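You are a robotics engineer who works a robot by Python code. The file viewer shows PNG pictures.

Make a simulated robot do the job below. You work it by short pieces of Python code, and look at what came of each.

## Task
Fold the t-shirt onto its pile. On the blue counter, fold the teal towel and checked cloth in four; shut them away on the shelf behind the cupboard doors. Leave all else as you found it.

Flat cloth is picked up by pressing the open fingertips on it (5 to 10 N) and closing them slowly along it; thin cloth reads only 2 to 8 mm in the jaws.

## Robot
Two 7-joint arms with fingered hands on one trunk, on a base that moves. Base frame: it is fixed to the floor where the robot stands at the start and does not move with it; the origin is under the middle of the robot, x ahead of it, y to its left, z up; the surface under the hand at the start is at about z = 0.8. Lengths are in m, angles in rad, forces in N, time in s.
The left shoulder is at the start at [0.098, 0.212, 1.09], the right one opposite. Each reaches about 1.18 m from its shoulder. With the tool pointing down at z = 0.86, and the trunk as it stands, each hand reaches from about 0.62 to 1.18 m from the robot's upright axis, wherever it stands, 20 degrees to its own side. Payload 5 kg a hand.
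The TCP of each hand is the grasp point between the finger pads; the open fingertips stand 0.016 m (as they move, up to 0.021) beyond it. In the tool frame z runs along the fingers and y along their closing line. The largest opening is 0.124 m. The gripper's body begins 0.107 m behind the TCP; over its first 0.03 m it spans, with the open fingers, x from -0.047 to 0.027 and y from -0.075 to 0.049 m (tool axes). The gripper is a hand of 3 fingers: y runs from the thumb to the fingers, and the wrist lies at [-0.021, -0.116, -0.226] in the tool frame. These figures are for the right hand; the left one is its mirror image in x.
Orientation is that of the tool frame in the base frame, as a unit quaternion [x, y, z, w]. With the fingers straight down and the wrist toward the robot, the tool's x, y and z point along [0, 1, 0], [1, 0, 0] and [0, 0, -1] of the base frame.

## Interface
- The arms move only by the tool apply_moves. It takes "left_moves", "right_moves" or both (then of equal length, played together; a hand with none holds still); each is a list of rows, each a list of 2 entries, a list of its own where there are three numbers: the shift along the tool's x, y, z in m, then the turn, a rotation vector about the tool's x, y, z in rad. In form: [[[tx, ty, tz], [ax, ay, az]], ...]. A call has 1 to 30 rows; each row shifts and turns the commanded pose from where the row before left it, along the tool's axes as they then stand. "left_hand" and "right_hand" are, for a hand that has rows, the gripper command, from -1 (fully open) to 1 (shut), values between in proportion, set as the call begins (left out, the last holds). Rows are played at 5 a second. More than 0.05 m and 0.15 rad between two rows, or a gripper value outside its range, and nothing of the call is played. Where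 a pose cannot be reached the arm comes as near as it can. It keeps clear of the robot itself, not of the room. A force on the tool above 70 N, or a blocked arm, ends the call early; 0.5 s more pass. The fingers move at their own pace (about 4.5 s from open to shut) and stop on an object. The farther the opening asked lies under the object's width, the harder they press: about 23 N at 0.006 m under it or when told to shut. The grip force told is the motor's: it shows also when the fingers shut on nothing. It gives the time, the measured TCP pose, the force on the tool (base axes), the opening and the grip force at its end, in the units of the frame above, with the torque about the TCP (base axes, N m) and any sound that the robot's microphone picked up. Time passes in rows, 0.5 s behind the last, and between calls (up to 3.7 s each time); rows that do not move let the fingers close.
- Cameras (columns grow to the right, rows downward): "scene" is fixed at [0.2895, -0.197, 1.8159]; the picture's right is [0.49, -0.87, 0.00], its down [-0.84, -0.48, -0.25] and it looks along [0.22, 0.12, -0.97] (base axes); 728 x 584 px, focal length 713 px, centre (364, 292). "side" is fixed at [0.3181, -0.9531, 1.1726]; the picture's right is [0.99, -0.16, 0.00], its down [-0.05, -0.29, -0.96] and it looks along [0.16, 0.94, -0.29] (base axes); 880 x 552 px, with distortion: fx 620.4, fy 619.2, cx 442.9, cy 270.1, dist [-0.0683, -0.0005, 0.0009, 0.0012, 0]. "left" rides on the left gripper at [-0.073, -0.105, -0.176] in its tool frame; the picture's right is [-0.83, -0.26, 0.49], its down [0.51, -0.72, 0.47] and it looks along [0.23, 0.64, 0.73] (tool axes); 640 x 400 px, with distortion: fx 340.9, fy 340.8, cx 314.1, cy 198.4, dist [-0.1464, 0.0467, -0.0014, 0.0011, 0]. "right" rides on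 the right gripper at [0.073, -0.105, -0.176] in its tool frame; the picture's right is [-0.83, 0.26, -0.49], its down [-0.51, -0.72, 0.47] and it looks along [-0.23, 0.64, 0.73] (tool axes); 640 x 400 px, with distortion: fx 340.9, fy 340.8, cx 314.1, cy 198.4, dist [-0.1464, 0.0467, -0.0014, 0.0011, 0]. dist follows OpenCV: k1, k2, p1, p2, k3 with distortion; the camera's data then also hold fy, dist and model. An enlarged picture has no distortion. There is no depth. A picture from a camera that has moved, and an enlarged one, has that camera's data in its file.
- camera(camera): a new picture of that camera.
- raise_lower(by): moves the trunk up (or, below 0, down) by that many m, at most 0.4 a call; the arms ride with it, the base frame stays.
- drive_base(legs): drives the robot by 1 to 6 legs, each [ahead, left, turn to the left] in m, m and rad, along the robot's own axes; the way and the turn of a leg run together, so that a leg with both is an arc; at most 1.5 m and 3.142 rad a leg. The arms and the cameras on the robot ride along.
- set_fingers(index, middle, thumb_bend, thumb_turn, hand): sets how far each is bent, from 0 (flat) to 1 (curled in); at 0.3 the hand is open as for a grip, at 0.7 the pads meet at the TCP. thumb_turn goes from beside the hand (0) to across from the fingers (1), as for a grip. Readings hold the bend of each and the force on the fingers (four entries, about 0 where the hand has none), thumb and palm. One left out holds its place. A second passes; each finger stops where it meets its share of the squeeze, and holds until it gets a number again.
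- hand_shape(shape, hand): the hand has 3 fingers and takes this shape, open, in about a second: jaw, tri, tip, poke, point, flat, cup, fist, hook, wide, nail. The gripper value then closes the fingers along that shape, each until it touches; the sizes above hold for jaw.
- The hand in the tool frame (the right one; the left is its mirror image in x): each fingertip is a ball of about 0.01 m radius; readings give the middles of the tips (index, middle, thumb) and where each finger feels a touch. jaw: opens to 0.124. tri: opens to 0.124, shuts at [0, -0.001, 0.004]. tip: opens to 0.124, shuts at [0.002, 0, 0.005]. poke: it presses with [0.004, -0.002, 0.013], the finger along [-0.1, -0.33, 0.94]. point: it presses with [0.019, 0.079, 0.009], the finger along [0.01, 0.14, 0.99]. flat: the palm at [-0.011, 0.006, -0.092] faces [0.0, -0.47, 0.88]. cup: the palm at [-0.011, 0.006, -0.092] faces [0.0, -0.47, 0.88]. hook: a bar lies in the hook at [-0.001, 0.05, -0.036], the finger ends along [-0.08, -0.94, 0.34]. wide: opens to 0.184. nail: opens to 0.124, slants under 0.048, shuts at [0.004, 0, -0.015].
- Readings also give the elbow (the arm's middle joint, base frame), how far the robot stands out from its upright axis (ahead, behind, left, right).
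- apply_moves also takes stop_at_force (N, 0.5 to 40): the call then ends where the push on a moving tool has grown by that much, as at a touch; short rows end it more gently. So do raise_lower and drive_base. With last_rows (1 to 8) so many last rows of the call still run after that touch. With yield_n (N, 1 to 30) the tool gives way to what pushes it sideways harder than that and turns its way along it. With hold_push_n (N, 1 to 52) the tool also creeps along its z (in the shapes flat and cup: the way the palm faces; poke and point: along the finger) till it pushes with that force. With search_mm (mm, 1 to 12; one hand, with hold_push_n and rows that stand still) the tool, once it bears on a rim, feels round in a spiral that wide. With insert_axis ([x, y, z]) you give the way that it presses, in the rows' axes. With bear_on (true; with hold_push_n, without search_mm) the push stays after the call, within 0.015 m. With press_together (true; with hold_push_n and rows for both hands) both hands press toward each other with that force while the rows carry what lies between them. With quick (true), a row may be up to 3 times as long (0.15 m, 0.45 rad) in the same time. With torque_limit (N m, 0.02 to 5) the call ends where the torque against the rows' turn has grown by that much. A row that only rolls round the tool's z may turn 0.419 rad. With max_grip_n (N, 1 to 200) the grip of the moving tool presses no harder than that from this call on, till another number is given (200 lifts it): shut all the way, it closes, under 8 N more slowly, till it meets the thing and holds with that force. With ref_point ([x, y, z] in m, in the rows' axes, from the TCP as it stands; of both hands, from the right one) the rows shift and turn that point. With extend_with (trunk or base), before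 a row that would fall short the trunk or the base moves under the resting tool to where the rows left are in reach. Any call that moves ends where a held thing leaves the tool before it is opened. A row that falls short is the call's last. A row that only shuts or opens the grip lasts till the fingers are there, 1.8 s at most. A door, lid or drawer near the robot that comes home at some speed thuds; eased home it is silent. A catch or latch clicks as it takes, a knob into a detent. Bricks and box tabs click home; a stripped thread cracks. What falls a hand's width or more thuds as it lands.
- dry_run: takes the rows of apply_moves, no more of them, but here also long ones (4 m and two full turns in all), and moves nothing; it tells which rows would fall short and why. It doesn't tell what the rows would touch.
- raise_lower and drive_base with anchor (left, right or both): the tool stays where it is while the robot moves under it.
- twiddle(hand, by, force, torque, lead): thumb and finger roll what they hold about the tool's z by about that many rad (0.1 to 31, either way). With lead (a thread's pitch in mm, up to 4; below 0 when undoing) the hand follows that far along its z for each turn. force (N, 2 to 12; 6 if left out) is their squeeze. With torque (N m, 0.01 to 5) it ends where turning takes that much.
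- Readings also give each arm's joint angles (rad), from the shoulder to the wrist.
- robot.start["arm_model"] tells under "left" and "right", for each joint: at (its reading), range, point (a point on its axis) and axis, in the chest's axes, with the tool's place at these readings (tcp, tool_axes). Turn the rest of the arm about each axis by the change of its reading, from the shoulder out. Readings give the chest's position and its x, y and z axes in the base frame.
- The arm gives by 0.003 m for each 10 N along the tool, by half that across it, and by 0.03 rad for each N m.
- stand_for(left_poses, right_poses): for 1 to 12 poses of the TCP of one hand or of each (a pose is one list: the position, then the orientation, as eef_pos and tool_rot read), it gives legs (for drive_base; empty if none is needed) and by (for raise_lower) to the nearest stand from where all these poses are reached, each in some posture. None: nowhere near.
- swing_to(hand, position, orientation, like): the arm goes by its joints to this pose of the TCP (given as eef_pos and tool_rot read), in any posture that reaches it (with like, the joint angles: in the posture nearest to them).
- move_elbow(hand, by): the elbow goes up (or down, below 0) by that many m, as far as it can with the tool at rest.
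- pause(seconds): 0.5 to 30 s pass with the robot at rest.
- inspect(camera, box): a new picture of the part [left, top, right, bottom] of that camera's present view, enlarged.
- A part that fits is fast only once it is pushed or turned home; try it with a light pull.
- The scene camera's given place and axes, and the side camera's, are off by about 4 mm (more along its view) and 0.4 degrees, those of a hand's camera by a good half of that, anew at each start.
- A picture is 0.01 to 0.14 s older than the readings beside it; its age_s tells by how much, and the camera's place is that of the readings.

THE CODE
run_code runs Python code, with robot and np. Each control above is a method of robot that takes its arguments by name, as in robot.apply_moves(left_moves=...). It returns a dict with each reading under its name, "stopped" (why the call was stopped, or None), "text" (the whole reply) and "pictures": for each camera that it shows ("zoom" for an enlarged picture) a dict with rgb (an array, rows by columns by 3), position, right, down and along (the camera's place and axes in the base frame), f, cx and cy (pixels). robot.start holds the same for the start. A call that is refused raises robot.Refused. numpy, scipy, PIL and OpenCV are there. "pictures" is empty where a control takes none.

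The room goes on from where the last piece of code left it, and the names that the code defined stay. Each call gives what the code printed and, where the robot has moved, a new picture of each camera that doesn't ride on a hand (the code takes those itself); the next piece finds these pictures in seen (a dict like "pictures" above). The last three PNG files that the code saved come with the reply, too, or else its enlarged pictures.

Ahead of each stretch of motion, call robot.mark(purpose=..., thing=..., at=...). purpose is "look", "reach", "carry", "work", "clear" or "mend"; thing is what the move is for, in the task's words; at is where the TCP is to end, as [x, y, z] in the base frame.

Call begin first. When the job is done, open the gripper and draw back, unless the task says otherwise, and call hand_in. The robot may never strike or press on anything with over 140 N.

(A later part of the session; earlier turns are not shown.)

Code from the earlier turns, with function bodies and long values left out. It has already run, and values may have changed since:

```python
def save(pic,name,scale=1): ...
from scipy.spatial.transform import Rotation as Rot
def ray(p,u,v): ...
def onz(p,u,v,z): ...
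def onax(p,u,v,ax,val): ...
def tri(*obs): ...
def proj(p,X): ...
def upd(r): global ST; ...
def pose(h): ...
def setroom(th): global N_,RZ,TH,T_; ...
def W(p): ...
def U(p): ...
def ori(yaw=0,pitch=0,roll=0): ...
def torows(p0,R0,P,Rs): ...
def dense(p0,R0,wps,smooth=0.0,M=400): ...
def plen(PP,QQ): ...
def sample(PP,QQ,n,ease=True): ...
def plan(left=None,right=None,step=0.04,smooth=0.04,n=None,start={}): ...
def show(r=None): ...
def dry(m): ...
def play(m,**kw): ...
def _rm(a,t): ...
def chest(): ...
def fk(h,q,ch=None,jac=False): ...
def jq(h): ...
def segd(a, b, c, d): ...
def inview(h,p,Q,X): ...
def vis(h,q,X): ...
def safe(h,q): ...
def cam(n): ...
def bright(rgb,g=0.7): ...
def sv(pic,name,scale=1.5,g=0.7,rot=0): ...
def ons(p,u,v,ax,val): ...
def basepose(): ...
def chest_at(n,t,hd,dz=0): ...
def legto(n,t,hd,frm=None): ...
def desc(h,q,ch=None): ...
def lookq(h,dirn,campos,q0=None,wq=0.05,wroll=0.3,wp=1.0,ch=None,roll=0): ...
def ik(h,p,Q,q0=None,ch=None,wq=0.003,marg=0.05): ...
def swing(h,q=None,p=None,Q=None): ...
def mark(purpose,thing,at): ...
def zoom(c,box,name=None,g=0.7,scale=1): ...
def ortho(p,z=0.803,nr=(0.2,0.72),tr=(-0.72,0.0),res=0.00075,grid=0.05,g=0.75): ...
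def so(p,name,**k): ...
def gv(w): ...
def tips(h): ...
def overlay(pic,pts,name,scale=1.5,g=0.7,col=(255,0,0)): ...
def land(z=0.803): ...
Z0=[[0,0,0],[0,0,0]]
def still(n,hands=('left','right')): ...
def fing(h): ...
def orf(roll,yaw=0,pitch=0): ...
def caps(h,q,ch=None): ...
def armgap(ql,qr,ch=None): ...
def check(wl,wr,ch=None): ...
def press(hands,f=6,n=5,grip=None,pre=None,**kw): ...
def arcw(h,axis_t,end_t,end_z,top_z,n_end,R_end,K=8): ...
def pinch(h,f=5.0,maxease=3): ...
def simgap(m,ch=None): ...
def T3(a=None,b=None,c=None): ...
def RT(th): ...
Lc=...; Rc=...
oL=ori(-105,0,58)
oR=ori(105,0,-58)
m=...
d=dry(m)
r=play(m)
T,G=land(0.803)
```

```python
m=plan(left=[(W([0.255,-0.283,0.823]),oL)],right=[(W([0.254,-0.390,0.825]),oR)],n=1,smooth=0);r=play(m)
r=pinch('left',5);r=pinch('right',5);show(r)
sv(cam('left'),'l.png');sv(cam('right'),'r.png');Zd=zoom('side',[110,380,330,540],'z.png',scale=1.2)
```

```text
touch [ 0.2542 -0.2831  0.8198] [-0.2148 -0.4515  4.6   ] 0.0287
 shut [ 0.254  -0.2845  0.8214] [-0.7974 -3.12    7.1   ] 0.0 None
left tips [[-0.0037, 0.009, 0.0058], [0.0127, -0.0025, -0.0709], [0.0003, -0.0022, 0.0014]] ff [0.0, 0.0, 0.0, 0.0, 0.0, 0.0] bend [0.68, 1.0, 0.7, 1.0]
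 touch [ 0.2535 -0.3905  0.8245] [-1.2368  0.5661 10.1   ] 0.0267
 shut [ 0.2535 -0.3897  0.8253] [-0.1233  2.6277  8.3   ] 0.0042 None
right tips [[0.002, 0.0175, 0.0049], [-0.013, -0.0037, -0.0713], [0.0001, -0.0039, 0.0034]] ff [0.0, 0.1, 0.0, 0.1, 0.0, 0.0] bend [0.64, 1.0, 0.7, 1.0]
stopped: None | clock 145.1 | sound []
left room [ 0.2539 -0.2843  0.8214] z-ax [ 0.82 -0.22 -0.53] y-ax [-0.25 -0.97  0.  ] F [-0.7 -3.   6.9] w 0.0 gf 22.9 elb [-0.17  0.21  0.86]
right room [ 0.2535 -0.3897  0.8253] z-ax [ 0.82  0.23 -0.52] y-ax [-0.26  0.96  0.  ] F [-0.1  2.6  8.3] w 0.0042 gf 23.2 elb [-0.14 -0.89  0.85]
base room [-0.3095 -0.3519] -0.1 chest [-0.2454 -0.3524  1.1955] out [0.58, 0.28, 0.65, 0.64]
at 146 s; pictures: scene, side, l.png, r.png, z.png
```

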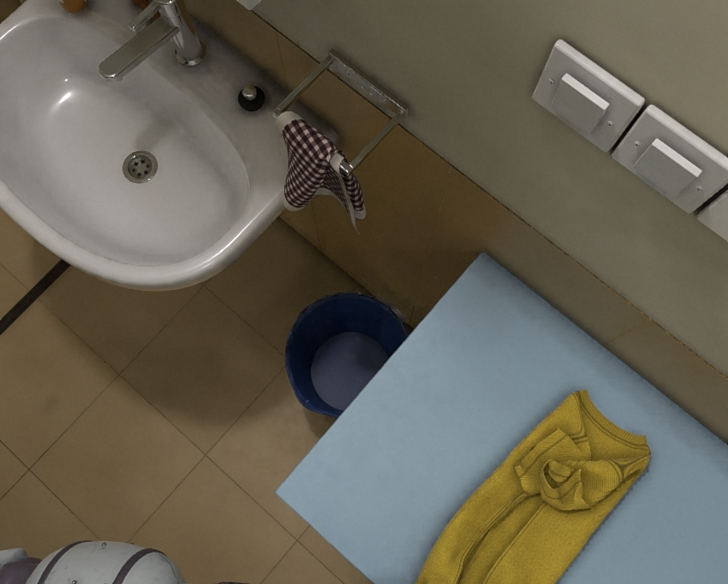

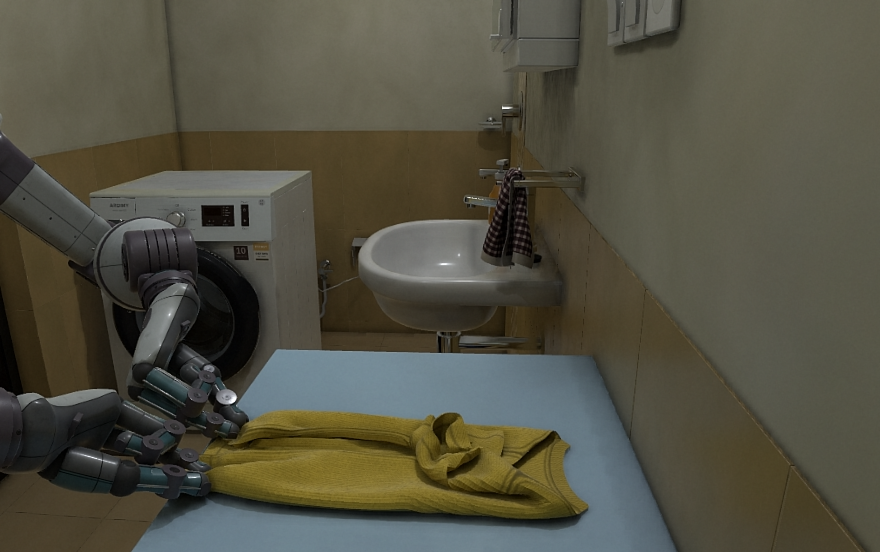

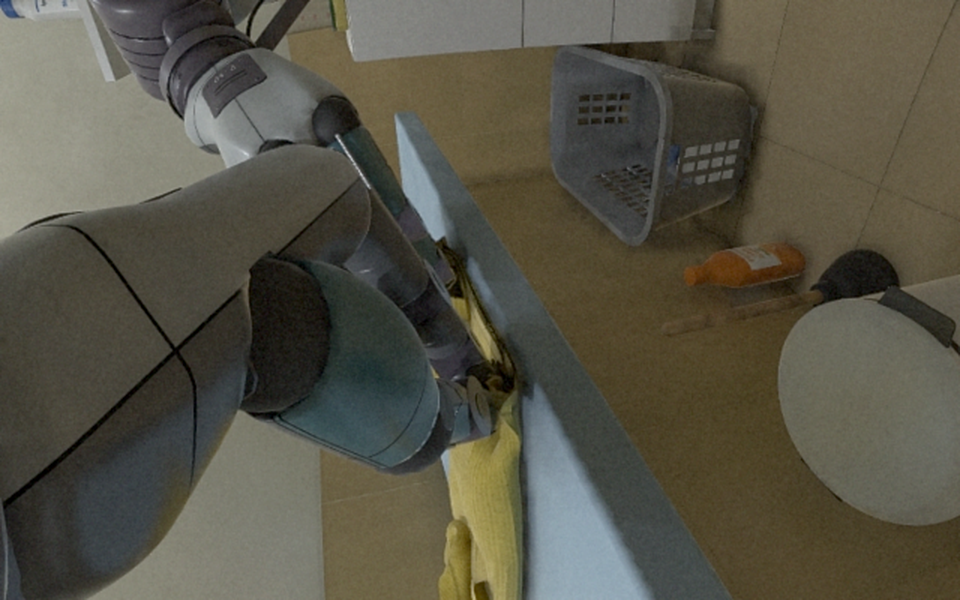

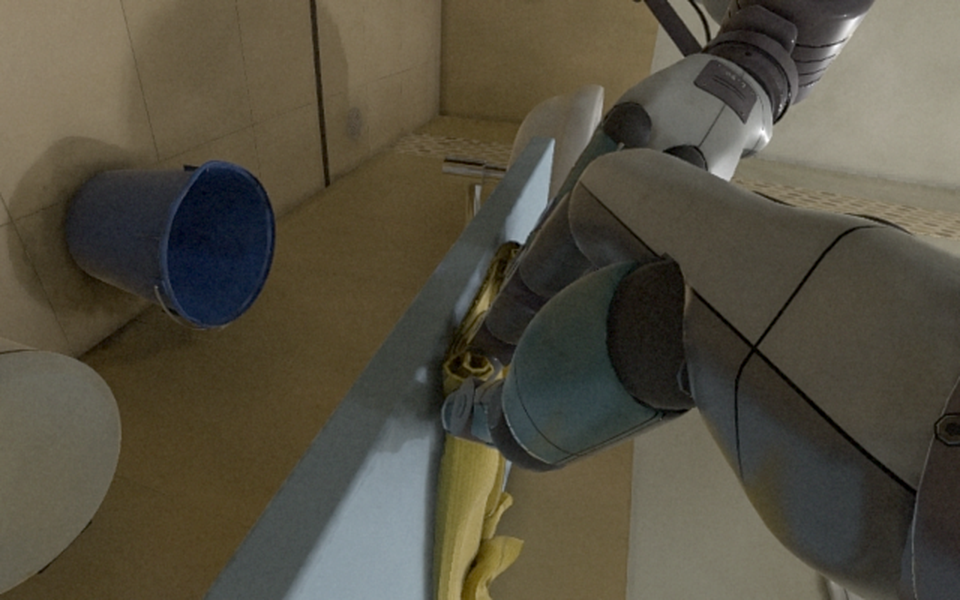

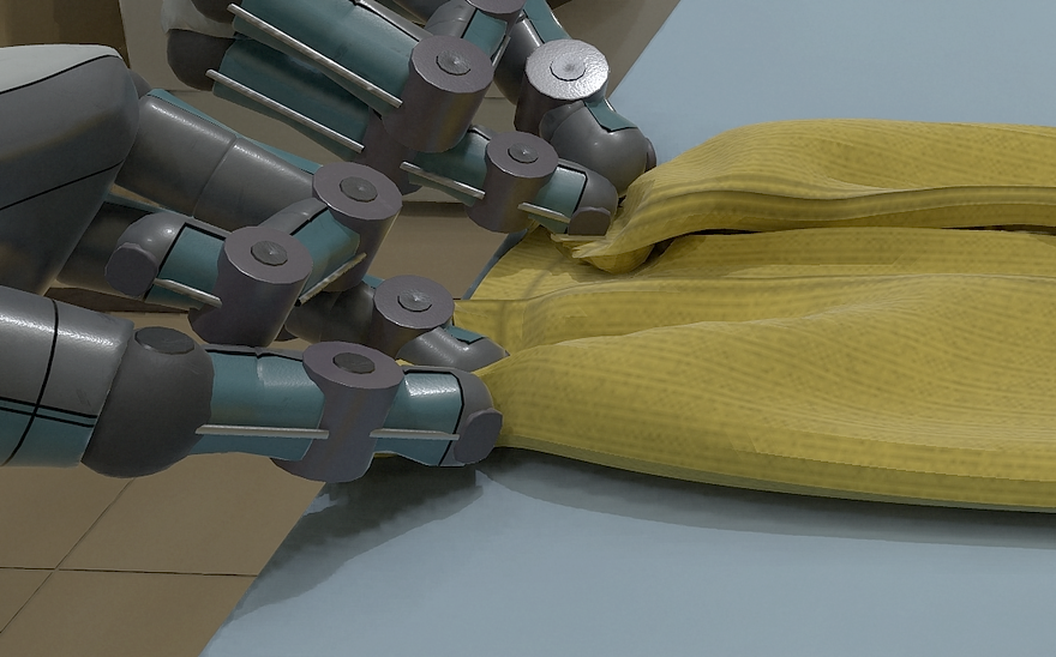

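```python
m=plan(left=[(W([0.254,-0.2843,0.8225]),oL)],right=[(W([0.2535,-0.3897,0.8275]),oR)],n=1,smooth=0)
for k in m:m[k]+=[Z0]*2
r=play(m);show(r)
tl,tr_=-0.286,-0.388
path=[(0.245,0.85,8),(0.205,0.89,28),(0.17,0.92,42)]
m=plan(left=[(W([n,tl,z]),RT(a)*oL) for n,z,a in path],right=[(W([n,tr_,z+0.004]),RT(a)*oR) for n,z,a in path],n=10,smooth=0.02);d=dry(m)
if 'short' not in d['text']:
    r=play(m);show(r)
    sv(cam('left'),'l.png');so(cam('scene'),'o1.png',z=0.815);Zd=zoom('side',[0,300,400,550],'z.png',scale=1.2)
```

```text
stopped: None | clock 147.4 | sound []
left room [ 0.2542 -0.2839  0.8222] z-ax [ 0.82 -0.22 -0.53] y-ax [-0.26 -0.96 -0.  ] F [-1.  -2.6  5. ] w 0.0 gf 23.0 elb [-0.16  0.21  0.86]
right room [ 0.2539 -0.3905  0.8255] z-ax [ 0.82  0.22 -0.53] y-ax [-0.26  0.97  0.  ] F [0.1 2.  5.7] w 0.0041 gf 22.5 elb [-0.14 -0.89  0.85]
base room [-0.3095 -0.3519] -0.1 chest [-0.2452 -0.3525  1.1955] out [0.58, 0.28, 0.65, 0.64]
every row is in reach
left fingertips at the last pose, as now bent (base frame): [[0.105, -0.323, 0.914], [0.109, -0.298, 0.99], [0.113, -0.312, 0.917]]
right fingertips at the last pose, as now bent (base frame): [[0.09, -0.396, 0.921], [0.082, -0.429, 0.993], [0.091, -0.417, 0.919]]
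stopped: None | clock 149.9 | sound []
left room [ 0.1711 -0.2854  0.9189] z-ax [ 0.26 -0.22 -0.94] y-ax [-0.19 -0.97  0.17] F [-0.4  0.5 -0.4] w 0.0001 gf 3.1 elb [-0.05  0.2   0.91]
right room [ 0.1711 -0.3875  0.9233] z-ax [ 0.25  0.22 -0.94] y-ax [-0.19  0.97  0.17] F [-0.4  0.2  1. ] w 0.0039 gf 23.3 elb [-0.02 -0.88  0.88]
base room [-0.3095 -0.3519] -0.1 chest [-0.2445 -0.3522  1.1949] out [0.52, 0.28, 0.65, 0.62]
at 151 s; pictures: scene, side, l.png, o1.png, z.png
```

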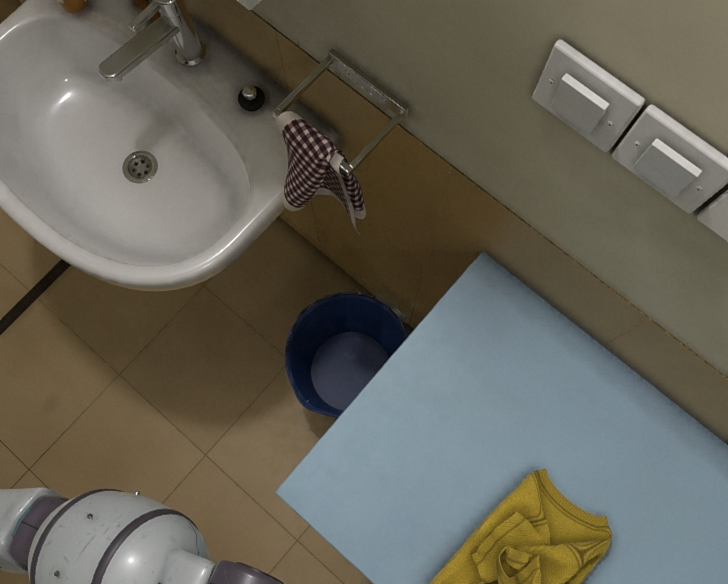

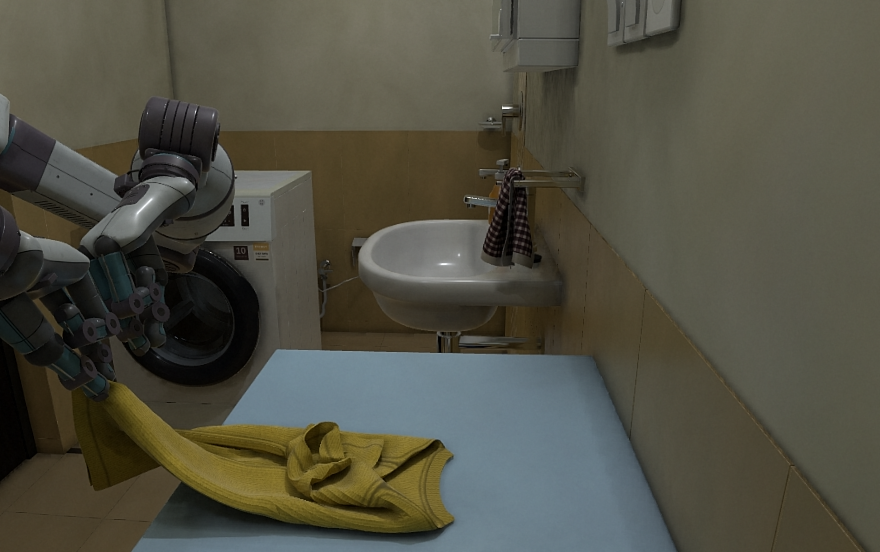

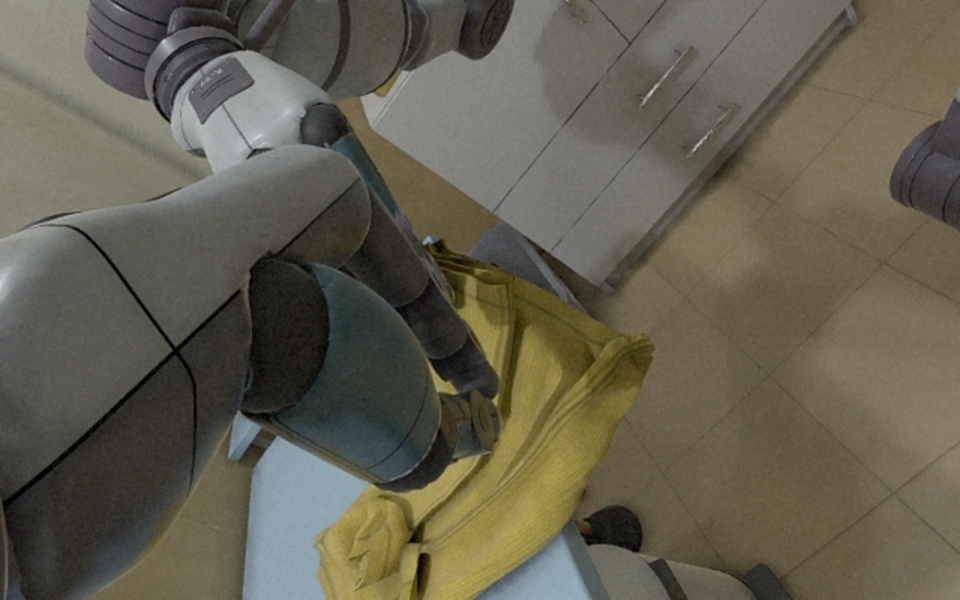

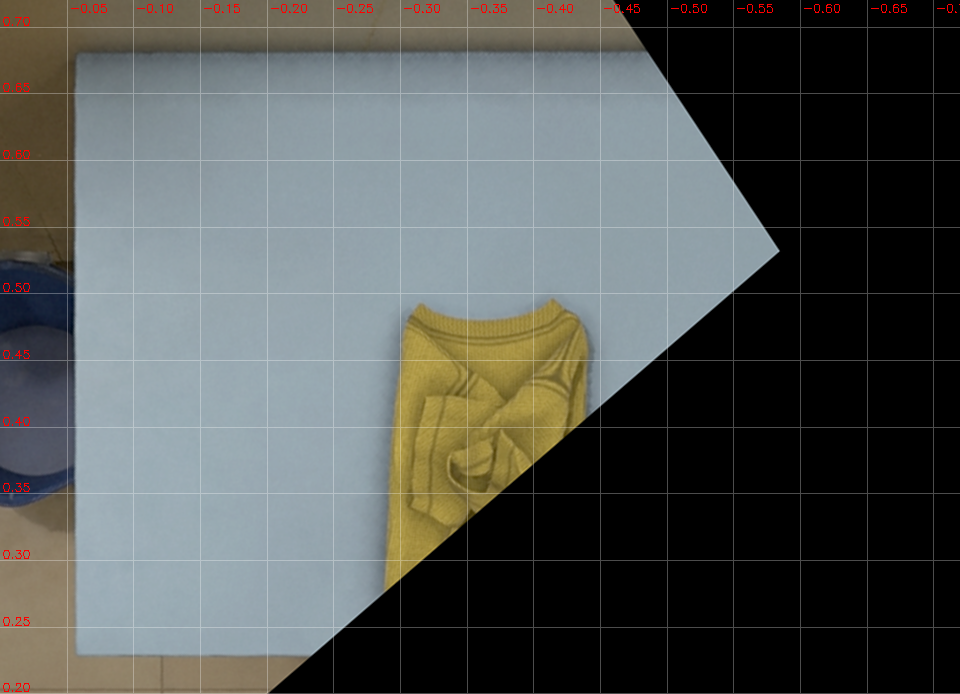

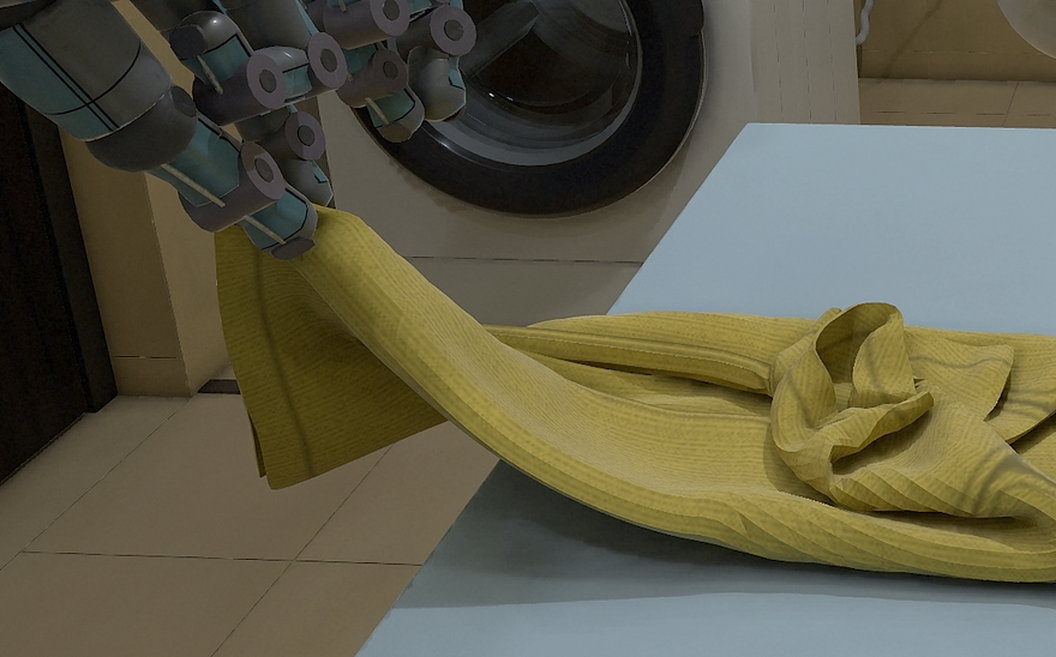

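```python
Lcup2=cam('left');fing('left');fing('right')
Zl=zoom('left',[270,140,460,380],'z.png',scale=1.6);Zd=zoom('side',[40,340,280,540],'z2.png',scale=1.2);Rc=cam('right');sv(Rc,'r.png')
```

```text
left tips [[-0.0037, 0.009, 0.0058], [0.0132, -0.0045, -0.0648], [0.0004, -0.008, 0.0022]] ff [0.0, 0.0, 0.1, 0.1, 0.1, 0.0] bend [0.68, 0.97, 0.71, 1.0]
right tips [[0.002, 0.0175, 0.0049], [-0.013, -0.0037, -0.0713], [0.0001, -0.0039, 0.0034]] ff [0.0, 0.0, 0.0, 0.0, 0.0, 0.1] bend [0.64, 1.0, 0.7, 1.0]
at 151 s; pictures: z.png, z2.png, r.png
```

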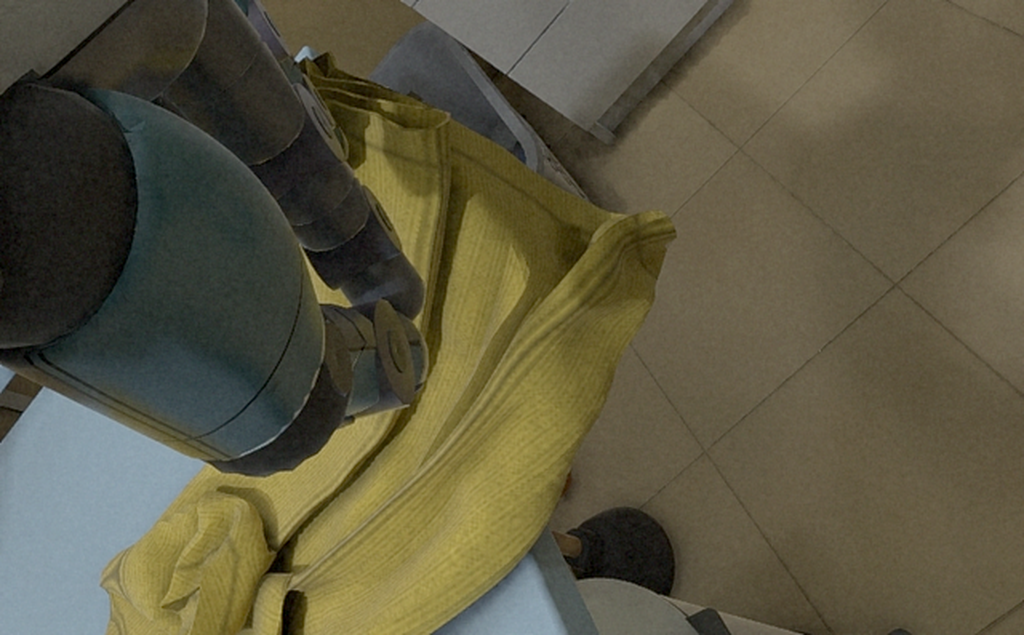

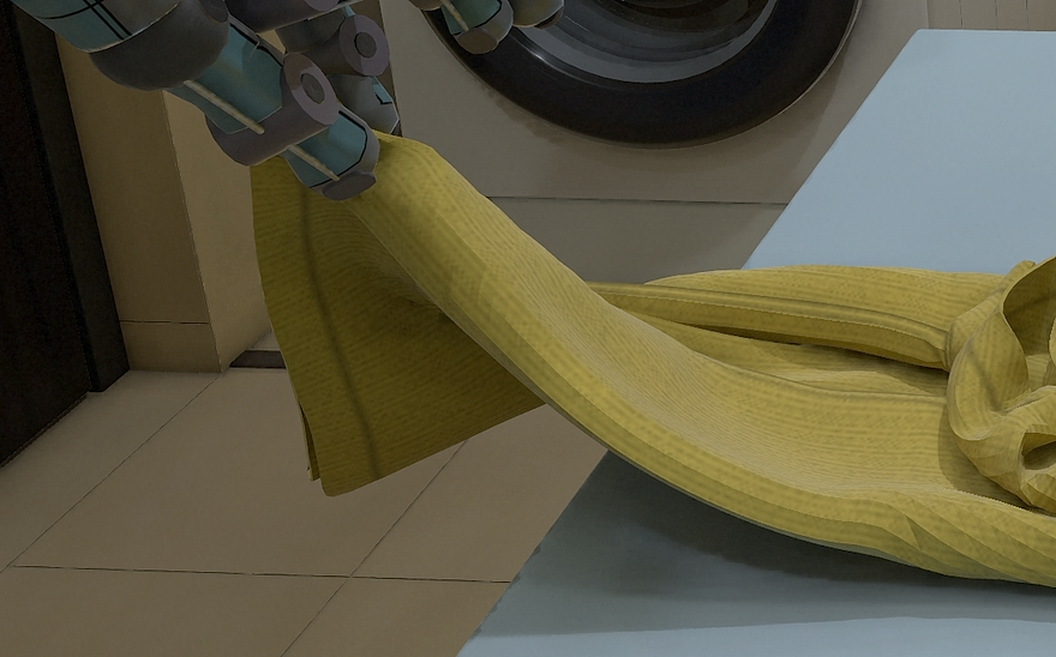

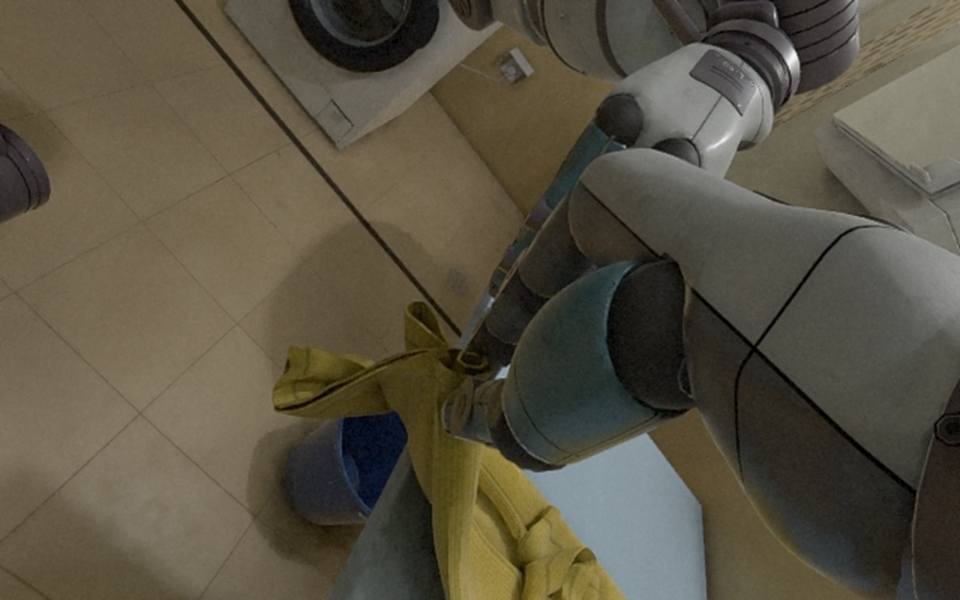

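```python
def TT(*o):
    x,e=tri(*o);return U(x),e
print('corner',TT((Zl,668/1.6,232/1.6),(Zd,328/1.2,495/1.2)),TT((Zl,668/1.6,232/1.6),(Rc,274/1.5,406/1.5)),TT((Zd,328/1.2,495/1.2),(Rc,274/1.5,406/1.5)))
print('hem inner',TT((Zl,625/1.6,214/1.6),(Zd,296/1.2,395/1.2)))
print('flap top',TT((Zl,660/1.6,212/1.6),(Rc,291/1.5,349/1.5)))
print('R flap tip',TT((Zl,449/1.6,117/1.6),(Rc,412/1.5,303/1.5)))
for u,v in[(654,300),(600,410),(548,520)]:
    print([ons(Zl,u/1.6,v/1.6,1,t) for t in(-0.35,-0.32,-0.29)])
for u,v in[(430,455),(545,405)]:
    print([ons(Zd,u/1.2,v/1.2,1,t) for t in(-0.35,-0.32,-0.29)])
```

```text
corner (array([ 0.1265, -0.3607,  0.7738]), [0.0002, 0.0002]) (array([ 0.1317, -0.3581,  0.7781]), [0.0057, 0.0057]) (array([ 0.134 , -0.3656,  0.7827]), [0.0046, 0.0046])
hem inner (array([ 0.1241, -0.3555,  0.8076]), [0.0047, 0.0047])
flap top (array([ 0.1177, -0.3413,  0.8076]), [0.0002, 0.0002])
R flap tip (array([ 0.1304, -0.3452,  0.901 ]), [0.0003, 0.0003])
[array([ 0.1507, -0.35  ,  0.7638]), array([ 0.1404, -0.32  ,  0.8035]), array([ 0.1301, -0.29  ,  0.8431])]
[array([ 0.207 , -0.35  ,  0.7361]), array([ 0.1888, -0.32  ,  0.7796]), array([ 0.1706, -0.29  ,  0.8232])]
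[array([ 0.274 , -0.35  ,  0.7018]), array([ 0.2464, -0.32  ,  0.7502]), array([ 0.2188, -0.29  ,  0.7985])]
[array([ 0.1551, -0.35  ,  0.7817]), array([ 0.1352, -0.32  ,  0.7592]), array([ 0.1153, -0.29  ,  0.7367])]
[array([ 0.1958, -0.35  ,  0.8015]), array([ 0.1783, -0.32  ,  0.7802]), array([ 0.1607, -0.29  ,  0.7588])]
at 151 s; pictures: none, as the robot has not moved
```

```python
def frame(z,y):
    z=W(z);z/=np.linalg.norm(z);y=W(y);y=y-z*(y@z);y/=np.linalg.norm(y)
    return Rot.from_matrix(np.array([np.cross(y,z),y,z]).T)
G=frame([0.95,0.1,-0.25],[0.1,-1,0])
wl=[(W([0.11,-0.265,0.88]),frame([0.7,-0.1,-0.7],[0,-1,0])),(W([0.082,-0.33,0.815]),G),(W([0.10,-0.349,0.808]),G),(W([0.148,-0.344,0.797]),G)]
m=plan(left=wl,n=16,smooth=0.02);d=dry(m);g=simgap(m);print(g[:2]);desc('left',g[2]['left'])
F=frame([-0.15,-0.3,-0.94],[-0.65,-0.75,0])
q,e=ik('left',W([0.47,-0.305,0.855]),F,g[2]['left']);print(e);desc('left',q)
```

```text
left hand would fall short: row 3, 4, 5, 6, 7, 8, 9, 10, 11, 12, 13 (row 3: joint 4 at its end (1 is at the shoulder); short by 0.013 m and 0.087 rad; another posture of the arm reaches the last pose; with extend_with the robot looks for a place from which the rows are in reach)
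left fingertips at the last pose, as now bent (base frame): [[0.08, -0.376, 0.791], [0.018, -0.357, 0.826], [0.079, -0.36, 0.798]]
((np.float64(0.034), 'palm', 'palm'), 0)
 q [-0.1   0.07 -0.37  2.46  0.36 -0.51 -1.94] tcp [ 0.15 -0.35  0.79] cam [-0.05 -0.26  0.76] along [ 0.83 -0.55  0.06] right [ 0.25  0.28 -0.92] elb [-0.49 -0.12  0.78] wr [-0.07 -0.25  0.86]
0.0001938393774408498
 q [ 1.52  0.25 -0.59  1.03  1.67 -1.96 -1.63] tcp [ 0.47 -0.31  0.85] cam [ 0.51 -0.13  0.98] along [-0.35 -0.81 -0.46] right [-0.53  0.57 -0.62] elb [ 0.18 -0.04  0.95] wr [ 0.59 -0.17  1.03]
at 151 s; pictures: scene, side
```

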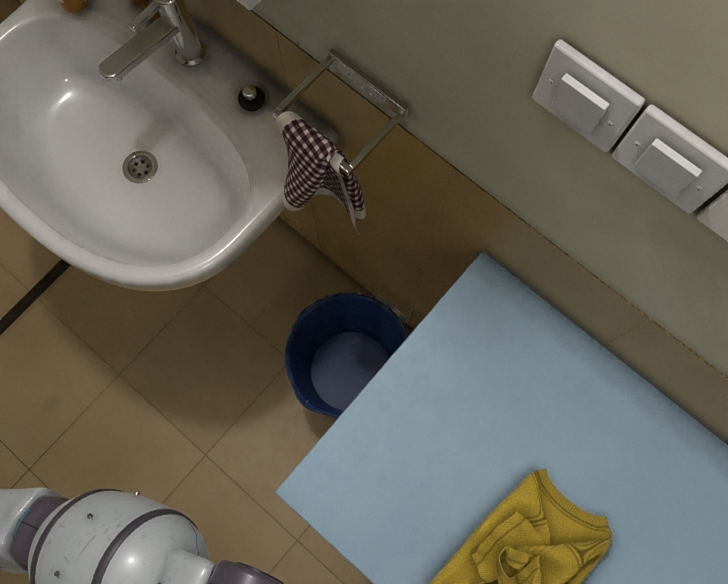

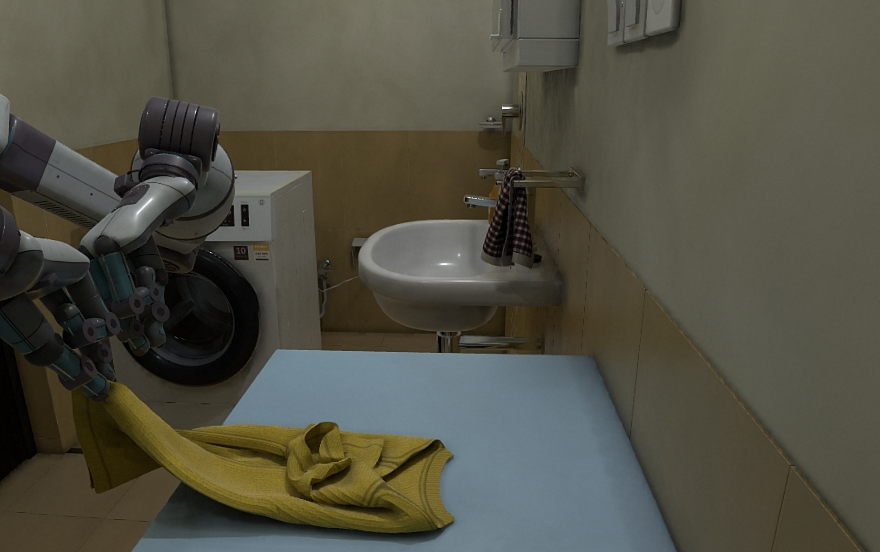

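```python
G=frame([1,0.0,0.10],[0.0,-1,0])
wl=[(W([0.175,-0.225,0.84]),frame([0.4,-0.35,-0.85],[-0.3,-1,0])),(W([0.15,-0.225,0.78]),frame([0.8,-0.3,-0.45],[-0.3,-1,0])),(W([0.085,-0.275,0.775]),frame([1,-0.15,0.02],[0,-1,0])),(W([0.085,-0.345,0.79]),G)]
m=plan(left=wl,n=18,smooth=0.025);d=dry(m);g=simgap(m);print(g[:2]);desc('left',g[2]['left'])
```

```text
every row is in reach
left fingertips at the last pose, as now bent (base frame): [[0.019, -0.366, 0.786], [-0.049, -0.339, 0.798], [0.018, -0.349, 0.792]]
((np.float64(0.045), 'palm', 'palm'), 0)
 q [-0.12  0.49 -0.57  2.37  0.78  0.12 -2.43] tcp [ 0.08 -0.34  0.79] cam [-0.08 -0.24  0.7 ] along [ 0.7  -0.64  0.3 ] right [ 0.57  0.26 -0.78] elb [-0.47  0.07  0.83] wr [-0.14 -0.23  0.79]
at 151 s; pictures: scene, side
```

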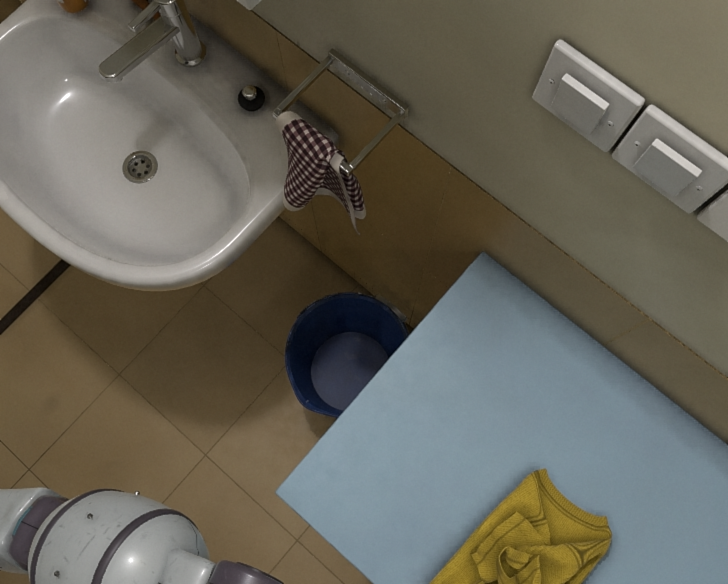

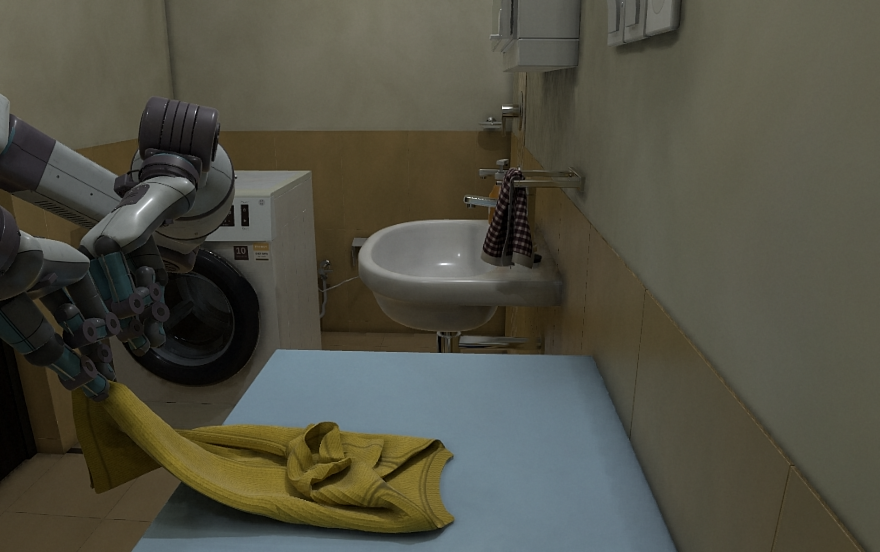

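```python
mark('mend','t-shirt',W([0.148,-0.344,0.797]))
m=plan(left=[(W([0.172,-0.21,0.87]),frame([0.35,-0.3,-0.88],[-0.25,-1,0]))],n=4);r=play(m)
r=upd(robot.hand_shape(shape='jaw',hand='left'))
G=frame([1,0.0,-0.06],[0.0,-1,0])
wl=[(W([0.15,-0.21,0.785]),frame([0.8,-0.3,-0.45],[-0.3,-1,0])),(W([0.09,-0.27,0.78]),frame([1,-0.15,-0.08],[0,-1,0])),(W([0.09,-0.345,0.795]),G)]
m=plan(left=wl,n=14,smooth=0.025);d=dry(m);g=simgap(m);print(g[:2]);desc('left',g[2]['left'])
if 'short' not in d['text']:
    r=play(m,left_hand=gv(0.085));show(r);print(jq('left'))
    Lc=cam('left');sv(Lc,'l.png');Zd=zoom('side',[0,340,280,550],'z2.png',scale=1.2);Rc=cam('right');sv(Rc,'r.png')
```

```text
every row is in reach
left fingertips at the last pose, as now bent (base frame): [[0.009, -0.426, 0.787], [0.011, -0.425, 0.811], [0.036, -0.286, 0.795]]
((np.float64(0.097), 'fing', 'fing'), 13)
 q [-0.22  0.29 -0.42  2.46  0.78 -0.21 -2.41] tcp [ 0.09 -0.34  0.79] cam [-0.09 -0.24  0.73] along [ 0.74 -0.64  0.19] right [ 0.44  0.26 -0.86] elb [-0.52 -0.02  0.83] wr [-0.13 -0.23  0.83]
stopped: None | clock 156.9 | sound []
left room [ 0.0893 -0.3445  0.7952] z-ax [ 1.    0.   -0.06] y-ax [ 0. -1.  0.] F [-0.8 -2.5  4.1] w 0.085 gf 0.0 elb [-0.51 -0.    0.83]
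right room [ 0.1708 -0.3877  0.9235] z-ax [ 0.26  0.22 -0.94] y-ax [-0.19  0.97  0.17] F [-0.4  0.   1.2] w 0.0039 gf 23.1 elb [-0.02 -0.88  0.88]
base room [-0.3095 -0.3519] -0.2 chest [-0.2446 -0.3523  1.1949] out [0.52, 0.3, 0.43, 0.62]
[-0.208  0.325 -0.443  2.459  0.628 -0.176 -2.241]
at 158 s; pictures: scene, side, l.png, z2.png, r.png
```

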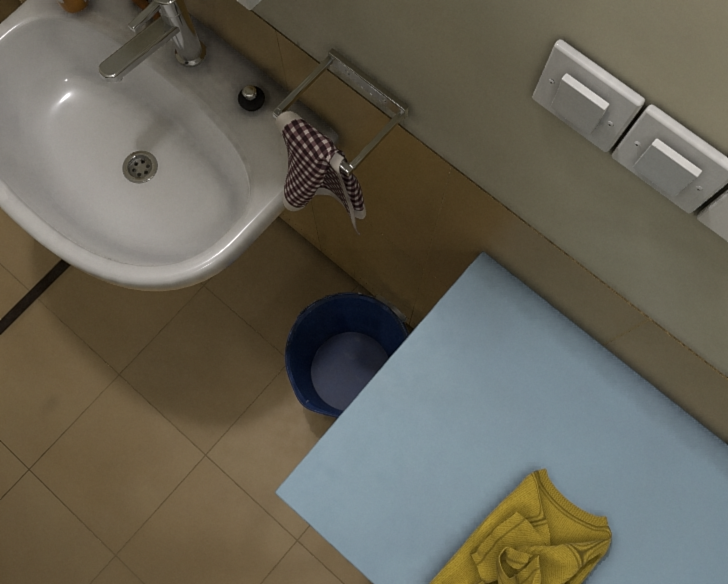

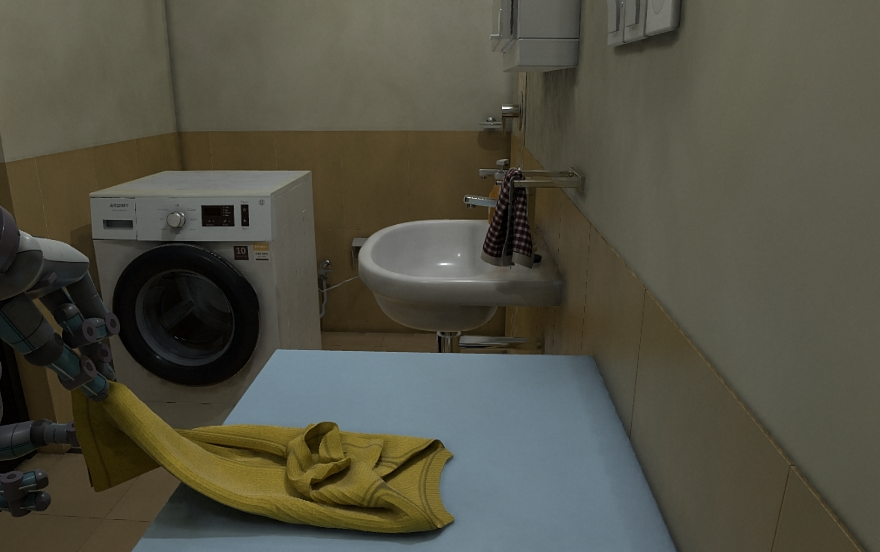

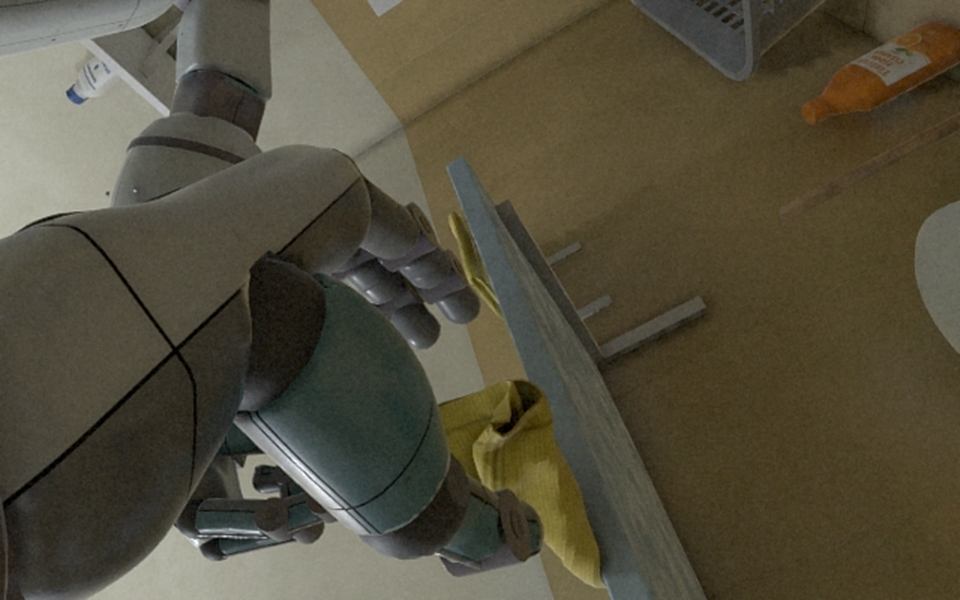

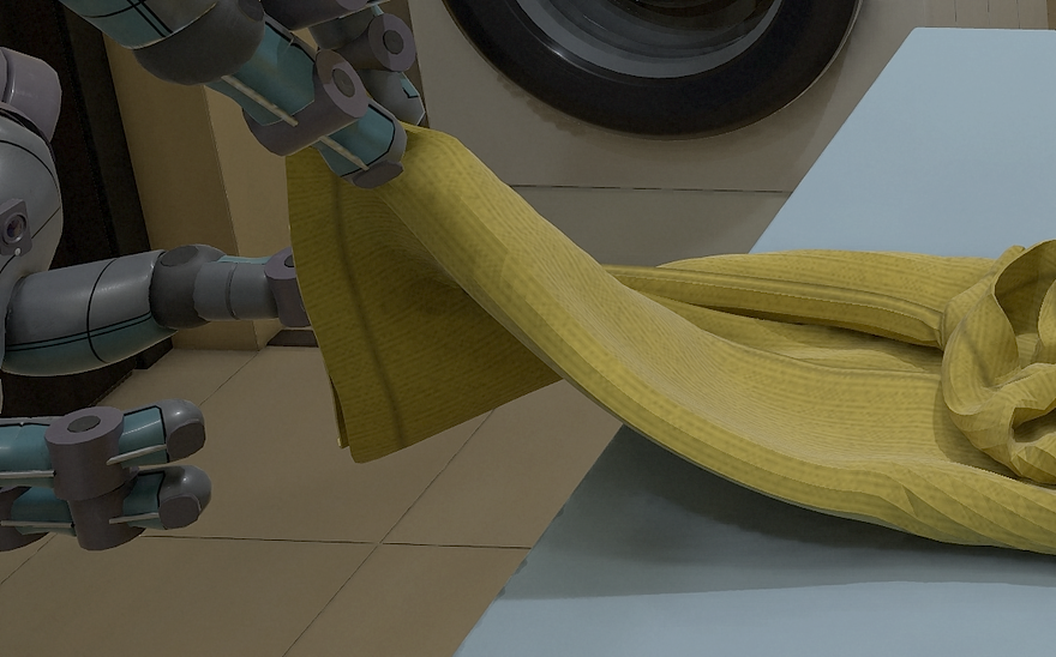

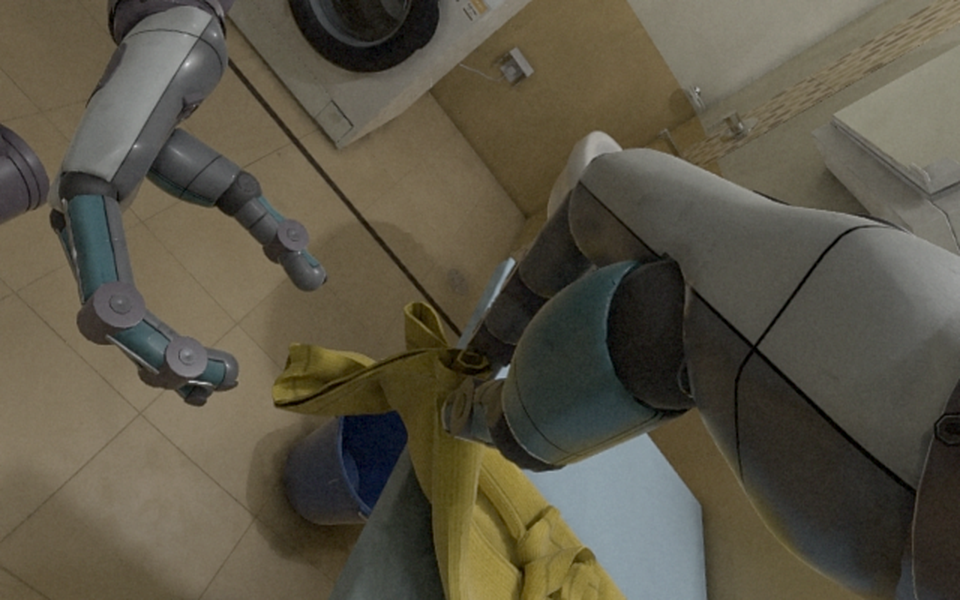

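```python
m=plan(left=[(W([0.149,-0.343,0.801]),G)],n=5);r=play(m,left_hand=gv(0.06))
La=cam('left')
r=upd(robot.apply_moves(**still(9,('left',)),left_hand=1));show(r);fing('left')
sv(La,'l0.png');sv(cam('left'),'l.png');Zd=zoom('side',[0,340,280,550],'z2.png',scale=1.2)
```

```text
stopped: None | clock 164.0 | sound []
left room [ 0.1496 -0.3432  0.8011] z-ax [ 1.    0.   -0.06] y-ax [ 0. -1.  0.] F [-0.9 -2.7  4.4] w 0.0 gf 23.4 elb [-0.47 -0.03  0.78]
right room [ 0.1709 -0.3874  0.9233] z-ax [ 0.26  0.22 -0.94] y-ax [-0.19  0.97  0.17] F [-0.4  0.6  0.7] w 0.0039 gf 23.2 elb [-0.02 -0.88  0.88]
base room [-0.3095 -0.3519] -0.1 chest [-0.2446 -0.3522  1.195 ] out [0.52, 0.28, 0.4, 0.62]
left tips [[-0.0109, 0.0035, 0.0051], [0.0146, 0.0048, 0.0046], [0.002, -0.013, 0.0049]] ff [0.1, 0.0, 0.1, 0.0, 0.0, 0.0] bend [0.7, 0.71, 0.7, 1.0]
at 164 s; pictures: scene, side, l0.png, l.png, z2.png
```

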